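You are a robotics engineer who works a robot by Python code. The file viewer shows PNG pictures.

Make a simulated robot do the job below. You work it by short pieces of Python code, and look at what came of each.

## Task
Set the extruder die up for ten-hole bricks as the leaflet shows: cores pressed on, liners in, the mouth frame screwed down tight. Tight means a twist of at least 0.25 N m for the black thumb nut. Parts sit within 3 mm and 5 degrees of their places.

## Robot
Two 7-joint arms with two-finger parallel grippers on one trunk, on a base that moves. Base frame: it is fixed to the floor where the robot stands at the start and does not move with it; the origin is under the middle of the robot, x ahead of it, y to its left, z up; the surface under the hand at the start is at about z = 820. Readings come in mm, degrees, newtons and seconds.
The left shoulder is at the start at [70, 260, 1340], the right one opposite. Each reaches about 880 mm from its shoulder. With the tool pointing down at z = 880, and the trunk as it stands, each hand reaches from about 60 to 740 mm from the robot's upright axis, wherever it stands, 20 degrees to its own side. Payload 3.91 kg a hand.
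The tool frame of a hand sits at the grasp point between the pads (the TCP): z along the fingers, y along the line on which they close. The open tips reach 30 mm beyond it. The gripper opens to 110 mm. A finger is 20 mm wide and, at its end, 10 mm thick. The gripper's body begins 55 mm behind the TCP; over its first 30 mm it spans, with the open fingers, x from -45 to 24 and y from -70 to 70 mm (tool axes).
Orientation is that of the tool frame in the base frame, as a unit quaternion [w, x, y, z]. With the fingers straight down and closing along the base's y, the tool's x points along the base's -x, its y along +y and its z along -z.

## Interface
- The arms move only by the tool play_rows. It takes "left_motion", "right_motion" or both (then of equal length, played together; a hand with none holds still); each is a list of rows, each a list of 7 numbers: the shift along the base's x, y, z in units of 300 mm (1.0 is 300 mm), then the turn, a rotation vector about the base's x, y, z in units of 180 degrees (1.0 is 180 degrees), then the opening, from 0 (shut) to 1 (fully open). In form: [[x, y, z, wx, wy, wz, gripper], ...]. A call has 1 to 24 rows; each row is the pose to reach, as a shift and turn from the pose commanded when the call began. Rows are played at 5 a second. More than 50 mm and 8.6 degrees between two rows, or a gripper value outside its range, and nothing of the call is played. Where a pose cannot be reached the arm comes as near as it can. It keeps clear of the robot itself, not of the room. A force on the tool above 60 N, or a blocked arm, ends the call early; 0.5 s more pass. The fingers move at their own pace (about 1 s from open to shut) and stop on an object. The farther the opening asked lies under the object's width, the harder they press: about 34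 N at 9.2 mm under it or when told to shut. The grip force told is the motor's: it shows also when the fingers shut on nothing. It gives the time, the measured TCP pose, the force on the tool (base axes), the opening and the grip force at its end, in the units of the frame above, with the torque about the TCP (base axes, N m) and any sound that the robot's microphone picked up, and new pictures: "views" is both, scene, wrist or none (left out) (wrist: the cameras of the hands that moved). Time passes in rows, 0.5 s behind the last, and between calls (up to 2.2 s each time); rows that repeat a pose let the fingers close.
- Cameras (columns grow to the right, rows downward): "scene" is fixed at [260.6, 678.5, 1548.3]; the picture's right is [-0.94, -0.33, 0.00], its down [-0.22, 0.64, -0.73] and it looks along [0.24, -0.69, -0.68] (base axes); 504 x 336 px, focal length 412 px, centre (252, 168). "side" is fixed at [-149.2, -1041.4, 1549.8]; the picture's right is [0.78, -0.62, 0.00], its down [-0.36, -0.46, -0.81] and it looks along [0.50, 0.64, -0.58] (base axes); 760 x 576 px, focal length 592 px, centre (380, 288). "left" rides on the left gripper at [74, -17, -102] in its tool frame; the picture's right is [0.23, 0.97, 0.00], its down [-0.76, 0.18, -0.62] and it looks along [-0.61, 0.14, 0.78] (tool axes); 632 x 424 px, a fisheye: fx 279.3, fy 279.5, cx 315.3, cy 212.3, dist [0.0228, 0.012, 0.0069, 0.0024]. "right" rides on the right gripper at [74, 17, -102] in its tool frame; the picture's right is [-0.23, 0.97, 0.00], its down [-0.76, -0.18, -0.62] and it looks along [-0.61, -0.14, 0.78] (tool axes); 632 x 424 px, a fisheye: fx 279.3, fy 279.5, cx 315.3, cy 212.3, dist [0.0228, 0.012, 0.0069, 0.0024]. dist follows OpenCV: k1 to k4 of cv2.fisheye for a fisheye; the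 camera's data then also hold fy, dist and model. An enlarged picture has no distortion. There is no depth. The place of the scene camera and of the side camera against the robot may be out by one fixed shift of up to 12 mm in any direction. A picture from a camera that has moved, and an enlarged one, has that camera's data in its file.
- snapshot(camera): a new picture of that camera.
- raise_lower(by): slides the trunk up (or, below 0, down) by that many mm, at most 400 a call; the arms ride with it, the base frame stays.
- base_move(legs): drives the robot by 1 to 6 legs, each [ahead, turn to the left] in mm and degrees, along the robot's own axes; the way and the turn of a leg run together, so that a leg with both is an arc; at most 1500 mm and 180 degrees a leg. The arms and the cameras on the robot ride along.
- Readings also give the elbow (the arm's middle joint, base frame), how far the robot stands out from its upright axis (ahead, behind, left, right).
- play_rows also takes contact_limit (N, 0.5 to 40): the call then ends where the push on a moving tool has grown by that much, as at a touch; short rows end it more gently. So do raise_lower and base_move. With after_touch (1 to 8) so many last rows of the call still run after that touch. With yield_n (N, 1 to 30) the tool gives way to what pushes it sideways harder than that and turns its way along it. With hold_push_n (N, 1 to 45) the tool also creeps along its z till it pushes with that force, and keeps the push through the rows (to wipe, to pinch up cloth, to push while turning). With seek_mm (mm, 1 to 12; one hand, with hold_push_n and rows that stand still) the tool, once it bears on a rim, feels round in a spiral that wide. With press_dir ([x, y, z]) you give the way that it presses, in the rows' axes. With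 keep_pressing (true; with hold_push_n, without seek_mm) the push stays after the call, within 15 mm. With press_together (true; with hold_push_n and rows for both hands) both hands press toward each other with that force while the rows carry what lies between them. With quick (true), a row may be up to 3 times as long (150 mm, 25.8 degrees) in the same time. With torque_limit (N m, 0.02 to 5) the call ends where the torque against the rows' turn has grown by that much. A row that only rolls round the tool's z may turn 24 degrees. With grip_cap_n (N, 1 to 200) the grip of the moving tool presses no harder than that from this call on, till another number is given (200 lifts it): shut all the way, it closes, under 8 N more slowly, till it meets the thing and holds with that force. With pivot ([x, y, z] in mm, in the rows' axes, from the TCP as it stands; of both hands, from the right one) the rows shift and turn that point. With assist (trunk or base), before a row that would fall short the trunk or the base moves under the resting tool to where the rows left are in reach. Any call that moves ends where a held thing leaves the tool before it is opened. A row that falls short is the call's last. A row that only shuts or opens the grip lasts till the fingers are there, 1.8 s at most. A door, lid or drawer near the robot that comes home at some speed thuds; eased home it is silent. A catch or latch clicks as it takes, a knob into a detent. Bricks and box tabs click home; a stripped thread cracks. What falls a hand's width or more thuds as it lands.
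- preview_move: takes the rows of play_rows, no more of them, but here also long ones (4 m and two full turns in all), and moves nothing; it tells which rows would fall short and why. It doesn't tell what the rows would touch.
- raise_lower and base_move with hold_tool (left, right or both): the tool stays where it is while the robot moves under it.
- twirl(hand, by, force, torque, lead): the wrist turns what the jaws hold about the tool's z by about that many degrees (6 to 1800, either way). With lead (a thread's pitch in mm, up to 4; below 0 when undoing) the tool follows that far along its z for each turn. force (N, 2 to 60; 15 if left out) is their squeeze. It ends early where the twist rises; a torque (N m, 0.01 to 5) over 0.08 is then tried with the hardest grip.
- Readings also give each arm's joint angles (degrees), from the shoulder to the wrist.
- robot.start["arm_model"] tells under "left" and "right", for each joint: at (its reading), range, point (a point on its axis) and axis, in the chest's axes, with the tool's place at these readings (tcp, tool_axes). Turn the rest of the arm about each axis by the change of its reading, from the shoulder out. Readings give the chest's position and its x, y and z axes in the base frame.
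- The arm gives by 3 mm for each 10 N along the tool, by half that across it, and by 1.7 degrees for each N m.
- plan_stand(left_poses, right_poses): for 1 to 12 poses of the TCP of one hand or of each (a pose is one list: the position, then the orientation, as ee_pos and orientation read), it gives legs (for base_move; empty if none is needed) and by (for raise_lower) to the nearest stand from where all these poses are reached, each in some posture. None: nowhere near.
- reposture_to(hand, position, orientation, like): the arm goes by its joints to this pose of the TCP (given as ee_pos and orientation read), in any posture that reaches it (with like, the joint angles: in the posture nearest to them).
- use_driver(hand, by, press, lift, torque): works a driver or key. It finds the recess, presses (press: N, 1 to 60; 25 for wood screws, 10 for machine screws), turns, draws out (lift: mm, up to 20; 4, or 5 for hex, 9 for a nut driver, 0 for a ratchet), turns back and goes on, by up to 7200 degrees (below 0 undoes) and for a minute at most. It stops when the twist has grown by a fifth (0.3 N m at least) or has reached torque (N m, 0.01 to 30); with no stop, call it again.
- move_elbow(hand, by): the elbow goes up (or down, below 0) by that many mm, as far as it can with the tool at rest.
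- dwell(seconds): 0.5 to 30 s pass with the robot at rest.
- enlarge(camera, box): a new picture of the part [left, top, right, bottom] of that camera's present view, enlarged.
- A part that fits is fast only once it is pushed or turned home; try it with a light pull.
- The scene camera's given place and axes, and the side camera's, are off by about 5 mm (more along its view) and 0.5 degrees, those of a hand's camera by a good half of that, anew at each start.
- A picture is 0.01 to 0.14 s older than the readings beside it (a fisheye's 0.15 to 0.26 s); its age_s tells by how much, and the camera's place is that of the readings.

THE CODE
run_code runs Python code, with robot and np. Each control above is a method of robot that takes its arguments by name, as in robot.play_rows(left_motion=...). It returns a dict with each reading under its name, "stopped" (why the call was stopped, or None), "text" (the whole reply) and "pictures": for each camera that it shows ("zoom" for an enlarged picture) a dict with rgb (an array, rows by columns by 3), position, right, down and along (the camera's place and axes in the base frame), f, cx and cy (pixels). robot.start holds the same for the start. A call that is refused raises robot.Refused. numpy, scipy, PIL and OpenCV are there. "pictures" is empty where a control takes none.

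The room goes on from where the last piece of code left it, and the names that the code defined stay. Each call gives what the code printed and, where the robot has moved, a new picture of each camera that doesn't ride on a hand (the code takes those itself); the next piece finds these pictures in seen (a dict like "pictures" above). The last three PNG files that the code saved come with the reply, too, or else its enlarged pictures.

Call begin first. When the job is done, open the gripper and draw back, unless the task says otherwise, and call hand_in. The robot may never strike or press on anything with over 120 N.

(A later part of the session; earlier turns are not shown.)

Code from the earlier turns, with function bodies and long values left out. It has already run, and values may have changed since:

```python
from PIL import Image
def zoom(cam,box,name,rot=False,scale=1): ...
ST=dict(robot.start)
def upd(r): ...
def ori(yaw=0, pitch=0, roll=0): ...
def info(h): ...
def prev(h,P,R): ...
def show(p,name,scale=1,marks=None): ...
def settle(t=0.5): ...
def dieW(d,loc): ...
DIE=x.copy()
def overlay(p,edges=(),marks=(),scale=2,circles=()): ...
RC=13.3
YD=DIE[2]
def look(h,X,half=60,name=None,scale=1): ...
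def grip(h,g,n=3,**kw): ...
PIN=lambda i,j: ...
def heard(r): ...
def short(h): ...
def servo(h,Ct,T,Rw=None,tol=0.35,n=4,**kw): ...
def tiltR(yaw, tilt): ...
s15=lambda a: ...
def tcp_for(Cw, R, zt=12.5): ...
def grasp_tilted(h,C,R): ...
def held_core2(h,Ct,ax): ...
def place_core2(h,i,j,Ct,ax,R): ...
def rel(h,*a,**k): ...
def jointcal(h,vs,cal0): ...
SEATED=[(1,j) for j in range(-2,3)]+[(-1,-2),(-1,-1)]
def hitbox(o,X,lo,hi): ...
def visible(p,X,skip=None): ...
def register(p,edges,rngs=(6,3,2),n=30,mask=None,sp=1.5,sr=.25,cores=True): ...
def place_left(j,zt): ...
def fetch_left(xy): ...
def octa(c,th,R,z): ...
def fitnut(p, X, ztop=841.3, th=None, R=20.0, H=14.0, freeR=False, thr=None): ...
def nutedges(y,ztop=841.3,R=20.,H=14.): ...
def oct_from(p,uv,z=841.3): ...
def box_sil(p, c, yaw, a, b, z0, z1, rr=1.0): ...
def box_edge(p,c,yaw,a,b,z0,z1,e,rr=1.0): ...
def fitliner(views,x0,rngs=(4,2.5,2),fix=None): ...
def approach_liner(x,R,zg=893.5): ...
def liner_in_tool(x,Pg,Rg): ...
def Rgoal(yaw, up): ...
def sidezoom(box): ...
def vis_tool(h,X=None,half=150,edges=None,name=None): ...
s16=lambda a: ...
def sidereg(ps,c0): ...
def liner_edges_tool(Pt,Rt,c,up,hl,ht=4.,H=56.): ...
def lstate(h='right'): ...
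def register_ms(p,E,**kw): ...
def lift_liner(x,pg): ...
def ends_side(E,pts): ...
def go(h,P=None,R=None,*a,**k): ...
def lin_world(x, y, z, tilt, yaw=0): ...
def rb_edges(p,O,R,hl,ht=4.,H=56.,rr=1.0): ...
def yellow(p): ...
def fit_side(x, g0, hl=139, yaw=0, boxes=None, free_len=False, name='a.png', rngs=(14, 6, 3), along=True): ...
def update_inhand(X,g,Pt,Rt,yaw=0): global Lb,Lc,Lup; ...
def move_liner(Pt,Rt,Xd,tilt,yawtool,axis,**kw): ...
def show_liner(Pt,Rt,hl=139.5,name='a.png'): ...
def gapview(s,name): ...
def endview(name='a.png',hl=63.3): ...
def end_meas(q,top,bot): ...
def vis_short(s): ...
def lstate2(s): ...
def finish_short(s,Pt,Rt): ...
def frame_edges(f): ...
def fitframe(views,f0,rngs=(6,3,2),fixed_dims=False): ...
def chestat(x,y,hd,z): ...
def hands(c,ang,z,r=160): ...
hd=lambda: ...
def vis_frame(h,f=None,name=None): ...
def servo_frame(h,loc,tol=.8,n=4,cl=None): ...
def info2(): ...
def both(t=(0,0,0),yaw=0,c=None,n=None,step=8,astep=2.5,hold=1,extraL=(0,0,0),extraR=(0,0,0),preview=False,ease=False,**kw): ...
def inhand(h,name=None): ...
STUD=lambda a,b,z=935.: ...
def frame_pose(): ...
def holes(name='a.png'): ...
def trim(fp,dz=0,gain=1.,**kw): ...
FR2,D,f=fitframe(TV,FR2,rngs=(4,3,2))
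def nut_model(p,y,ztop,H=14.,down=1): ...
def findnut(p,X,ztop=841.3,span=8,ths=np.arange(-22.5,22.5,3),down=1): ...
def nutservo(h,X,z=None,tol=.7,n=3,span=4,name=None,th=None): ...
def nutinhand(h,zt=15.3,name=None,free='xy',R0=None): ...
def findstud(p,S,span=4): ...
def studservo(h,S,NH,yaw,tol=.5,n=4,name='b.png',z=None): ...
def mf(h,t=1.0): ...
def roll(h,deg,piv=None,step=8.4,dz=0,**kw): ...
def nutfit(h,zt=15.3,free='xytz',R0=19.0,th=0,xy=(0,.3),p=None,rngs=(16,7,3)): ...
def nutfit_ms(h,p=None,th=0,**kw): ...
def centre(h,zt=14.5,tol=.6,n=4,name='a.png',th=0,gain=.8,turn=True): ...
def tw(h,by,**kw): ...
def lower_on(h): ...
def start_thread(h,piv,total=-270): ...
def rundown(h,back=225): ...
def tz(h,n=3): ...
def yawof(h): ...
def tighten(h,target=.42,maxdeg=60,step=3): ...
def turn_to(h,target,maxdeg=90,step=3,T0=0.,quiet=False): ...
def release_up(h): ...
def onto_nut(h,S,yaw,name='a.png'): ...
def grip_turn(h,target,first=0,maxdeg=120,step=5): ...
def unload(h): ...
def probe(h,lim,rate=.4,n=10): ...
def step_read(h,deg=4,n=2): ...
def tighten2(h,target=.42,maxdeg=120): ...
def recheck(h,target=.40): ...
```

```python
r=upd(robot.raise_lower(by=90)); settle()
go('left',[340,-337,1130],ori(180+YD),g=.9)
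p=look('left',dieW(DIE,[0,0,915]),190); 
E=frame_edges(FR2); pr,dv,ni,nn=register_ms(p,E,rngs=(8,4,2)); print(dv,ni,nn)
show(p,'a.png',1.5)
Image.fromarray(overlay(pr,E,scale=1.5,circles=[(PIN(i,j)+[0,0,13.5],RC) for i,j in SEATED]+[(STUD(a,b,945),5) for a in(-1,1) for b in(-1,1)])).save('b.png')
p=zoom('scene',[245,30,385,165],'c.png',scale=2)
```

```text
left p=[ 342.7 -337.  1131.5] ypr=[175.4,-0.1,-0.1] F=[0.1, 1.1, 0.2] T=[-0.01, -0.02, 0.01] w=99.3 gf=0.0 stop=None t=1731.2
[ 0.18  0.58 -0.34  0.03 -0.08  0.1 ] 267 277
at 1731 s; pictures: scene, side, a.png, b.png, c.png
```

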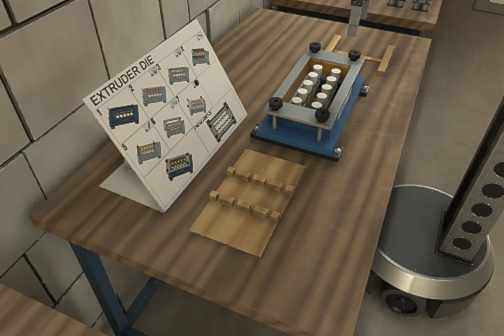

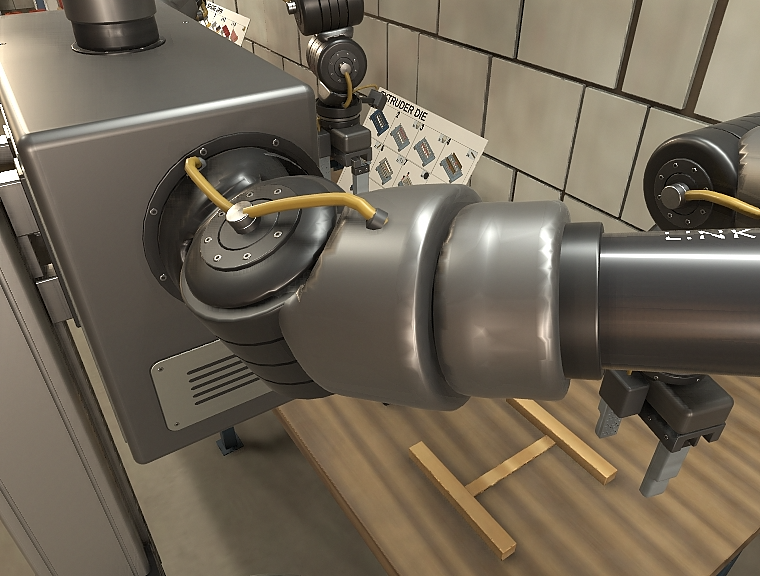

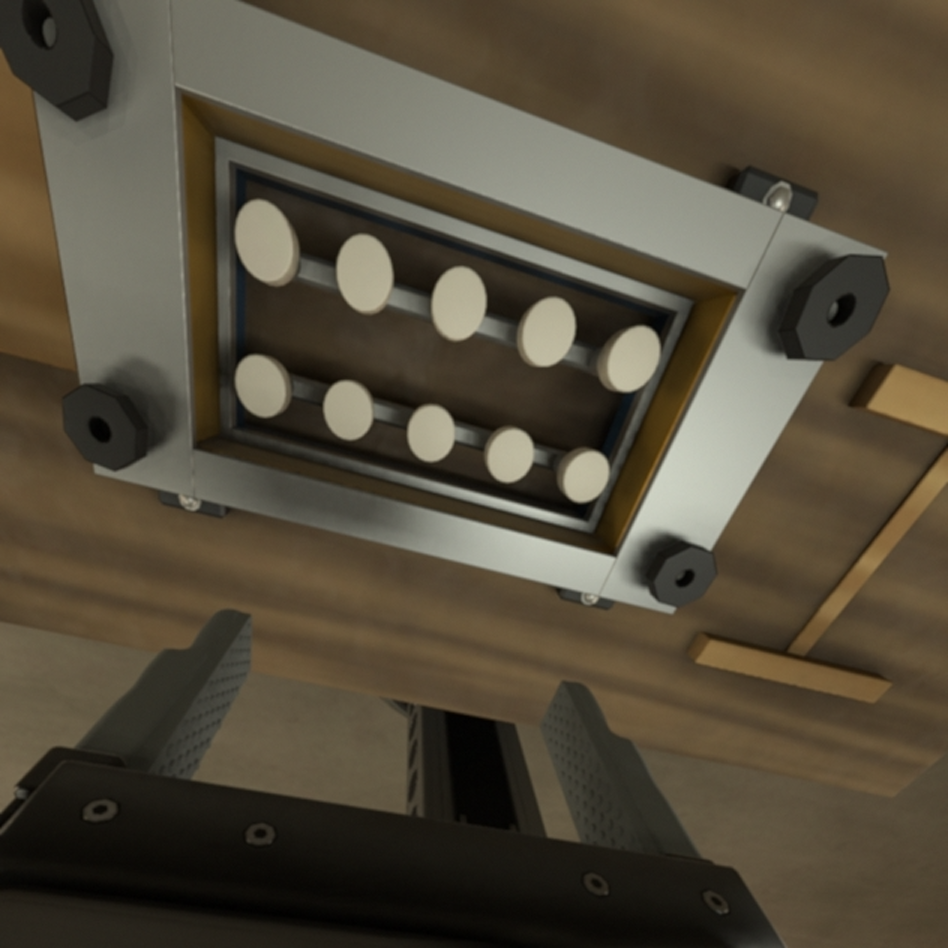

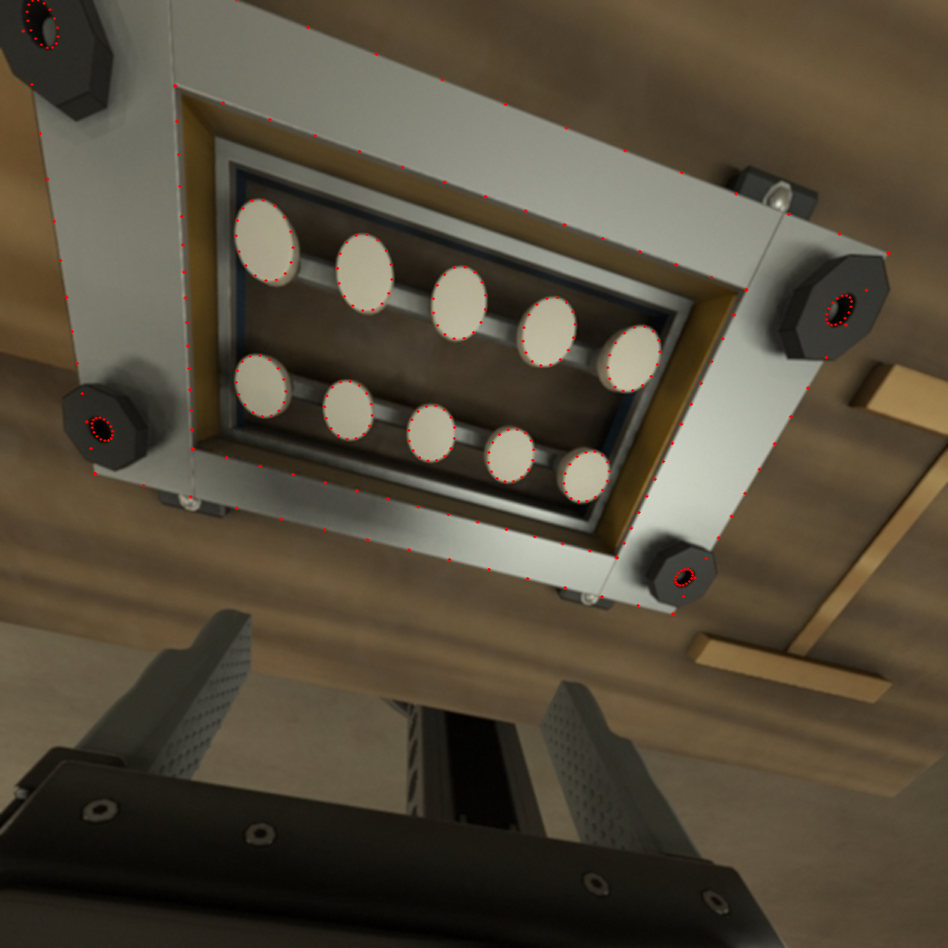

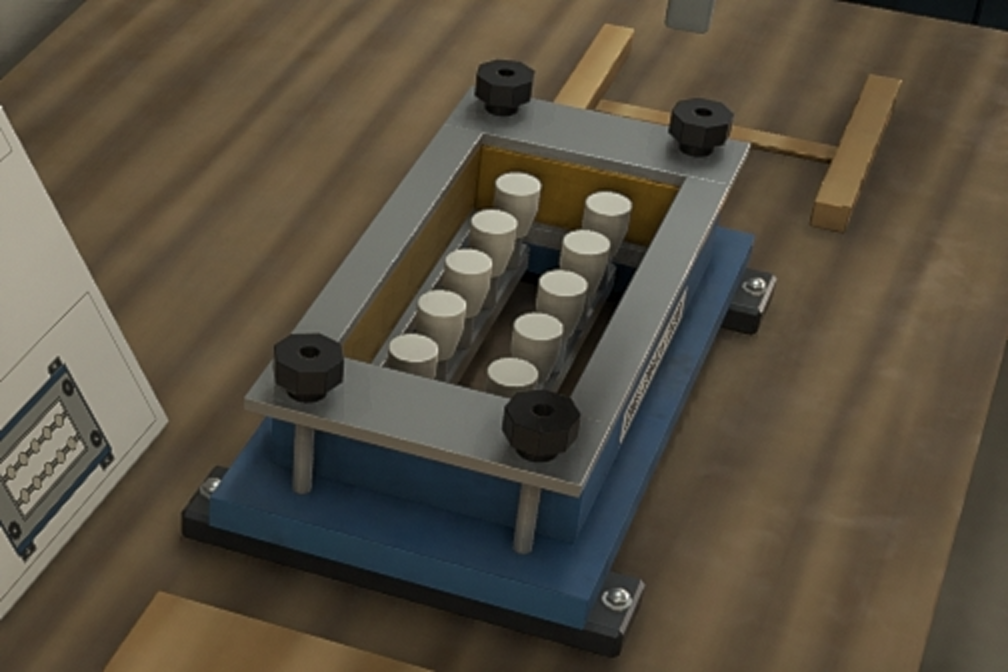

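```python
go('left',[300,-60,1160],ori(200),g=1.0); grip('right',1.0,n=2); settle(1)
print(info('left')); print(info('right'))
p=zoom('scene',[80,35,250,215],'a.png',scale=2.5)
p=zoom('scene',[245,30,385,165],'b.png',scale=2)
```

```text
!! ['left hand out of reach, approached as far as the arm can: row 3 (row 3: joint 3, 4 at its end (1 is at the shoulder); short by 35.0 mm and 3.0 degrees)']
left p=[ 330.7 -268.6 1139. ] ypr=[-178.7,0.7,-0.2] F=[0.5, -0.9, 0.8] T=[0.02, -0.01, 0.04] w=110.1 gf=0.0 stop=None t=1733.1
Traceback (most recent call last):
  File "code149", line 1, in <module>
    go('left',[300,-60,1160],ori(200),g=1.0); grip('right',1.0,n=2); settle(1)
    ~~^^^^^^^^^^^^^^^^^^^^^^^^^^^^^^^^^^^^^^
  File "code65", line 4, in go
    if 'out of reach' in r['text'] or (r['stopped'] and 'contact_limit' not in k): raise RuntimeError('go fell short or stopped: '+str(r['stopped']))
                                                                                   ^^^^^^^^^^^^^^^^^^^^^^^^^^^^^^^^^^^^^^^^^^^^^^^^^^^^^^^^^^^^^^^^^^
RuntimeError: go fell short or stopped: None
at 1733 s; pictures: scene, side
```

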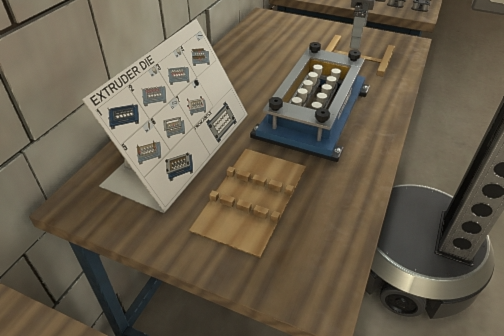

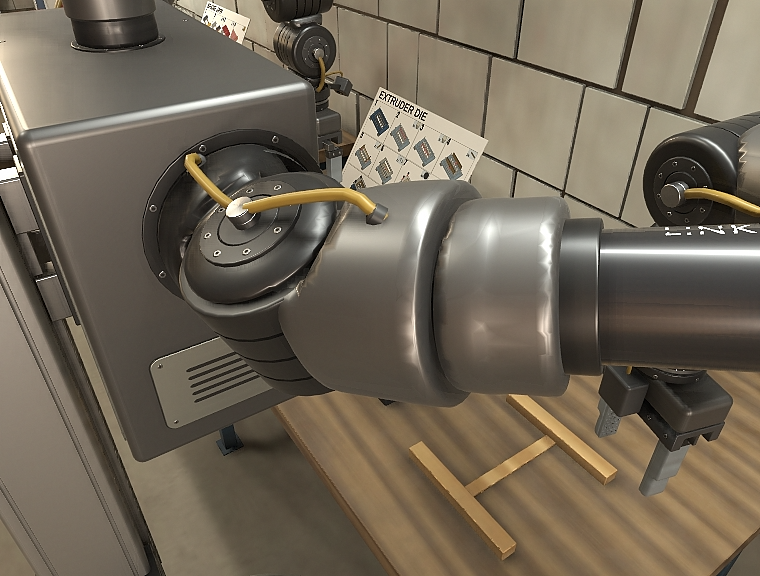

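```python
for P in ([410,-250,1150],[390,-10,1160]):
    t=prev('left',P,ori(190)); print(t[:120])
    if 'every row' in t: go('left',P,ori(190),g=1.0)
grip('right',1.0,n=2); settle(1)
print(info('left')); print(info('right'))
p=zoom('scene',[80,35,250,215],'a.png',scale=2.5)
p=zoom('scene',[245,30,385,165],'b.png',scale=2)
```

```text
every row is in reach
left p=[ 411.  -248.5 1148.2] ypr=[-169.6,0.1,-0.2] F=[0.6, -1.2, 0.7] T=[0.04, 0.01, -0.02] w=110.1 gf=0.0 stop=None t=1734.8
left hand would fall short: row 3 (row 3: joint 3, 5 at its end (1 is at the shoulder); short by 25.0 mm and 0.0 degrees
left p=[ 410.9 -248.6 1148.3] ypr=[-169.6,0.1,-0.2] F=[-0.1, 0.4, 1.0] T=[0.01, 0.02, 0.01] w=110.1 gf=0.0 stop=None t=1737.0
right p=[ 270.  -906.2 1105.7] ypr=[158.0,0.2,0.0] F=[0.2, 0.2, 0.3] T=[-0.02, 0.01, -0.01] w=110.0 gf=0.1 stop=None t=1737.0
at 1737 s; pictures: scene, side, a.png, b.png
```

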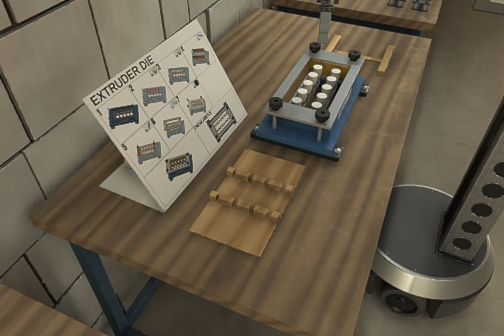

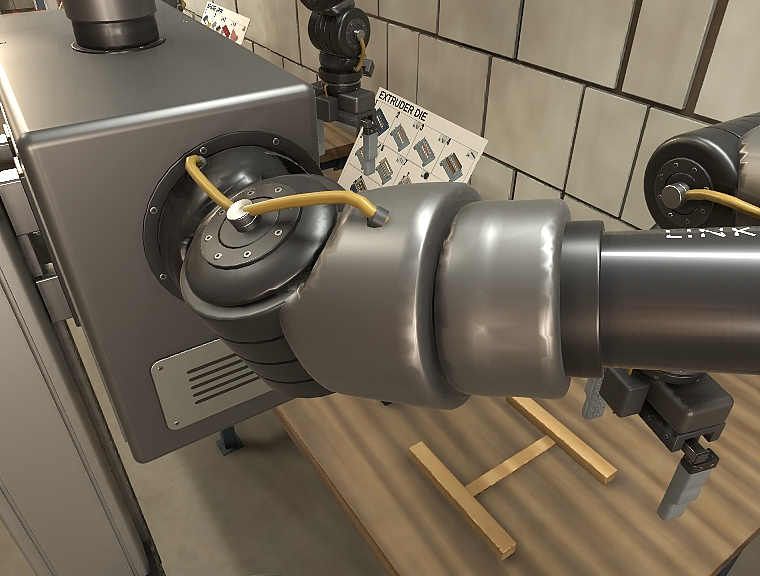

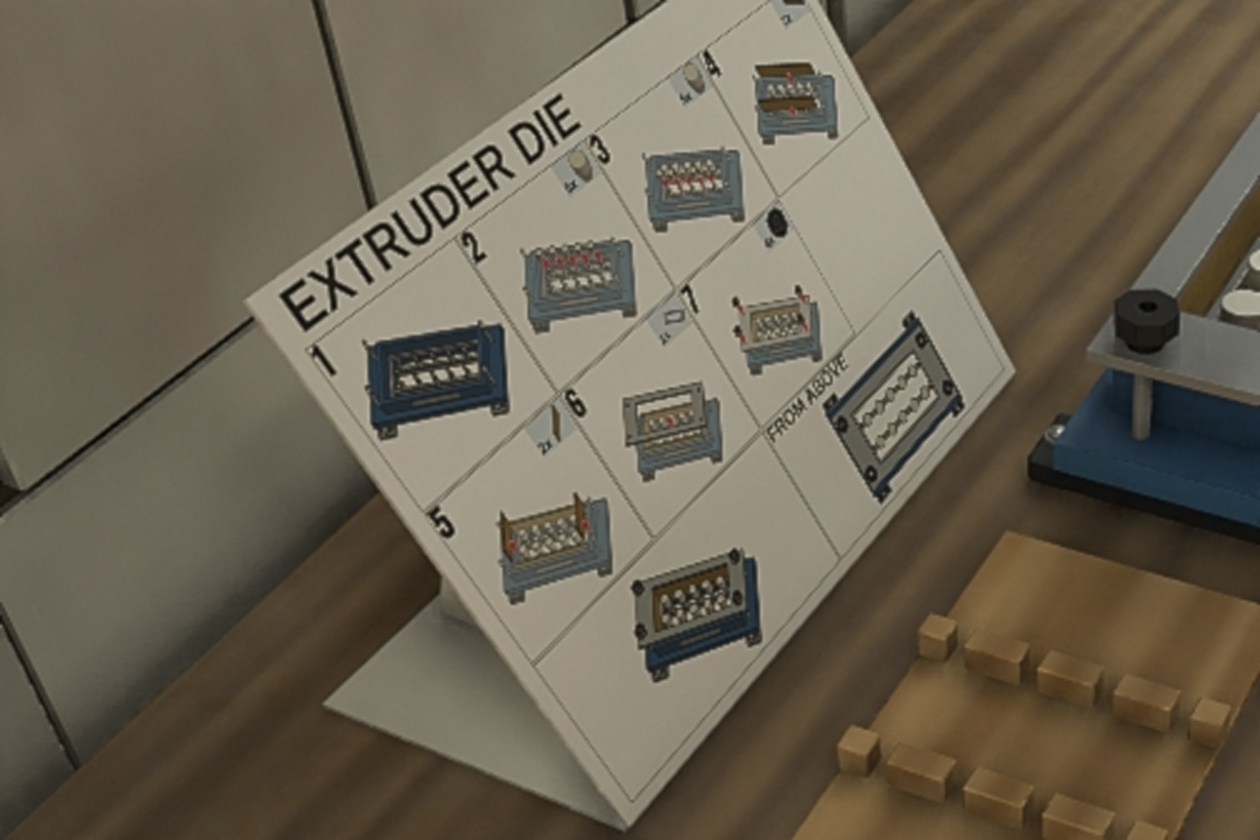

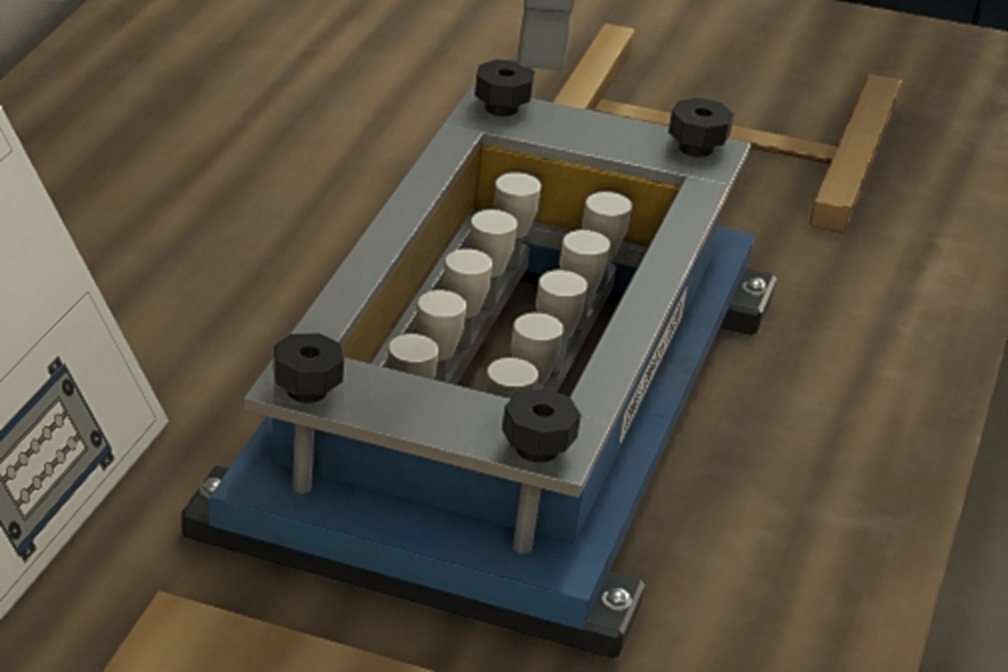

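```python
print(ST['trunk travel left (down, up)'])
r=upd(robot.raise_lower(by=70)); settle(2); print(r['stopped'],heard(r)); print(info('left')); print(info('right'))
p=zoom('scene',[245,30,385,165],'b.png',scale=1.5)
```

```text
[-855.0, 85.0]
None []
left p=[ 411.9 -247.3 1217.5] ypr=[-169.6,0.1,-0.2] F=[-0.5, -0.1, -0.2] T=[-0.01, -0.02, -0.02] w=110.1 gf=0.0 stop=None t=1740.5
right p=[ 269.1 -905.4 1176.2] ypr=[158.0,0.2,0.0] F=[0.5, 0.4, 0.5] T=[-0.02, 0.02, 0.01] w=110.0 gf=0.0 stop=None t=1740.5
at 1741 s; pictures: scene, side, b.png
```

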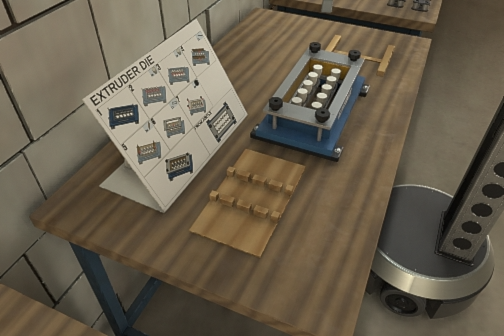

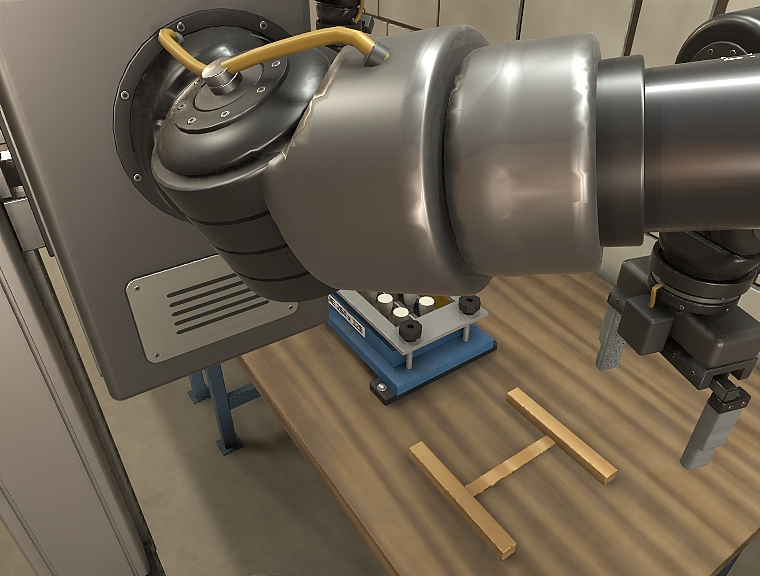

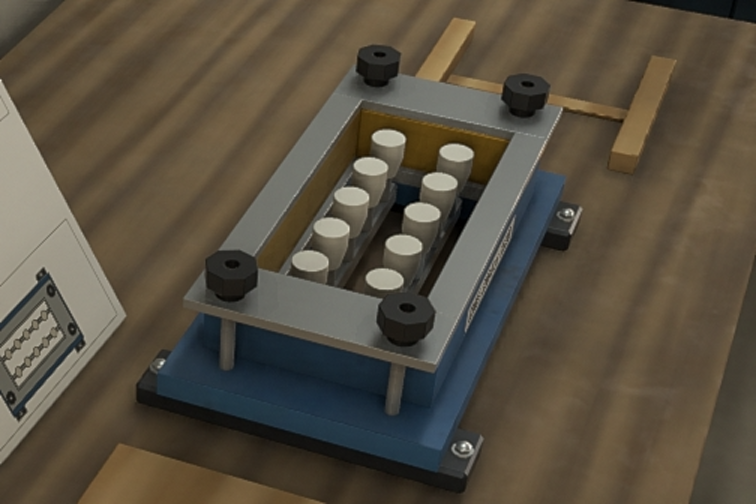

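Request:
hand_in()

```text
Handed in.
```

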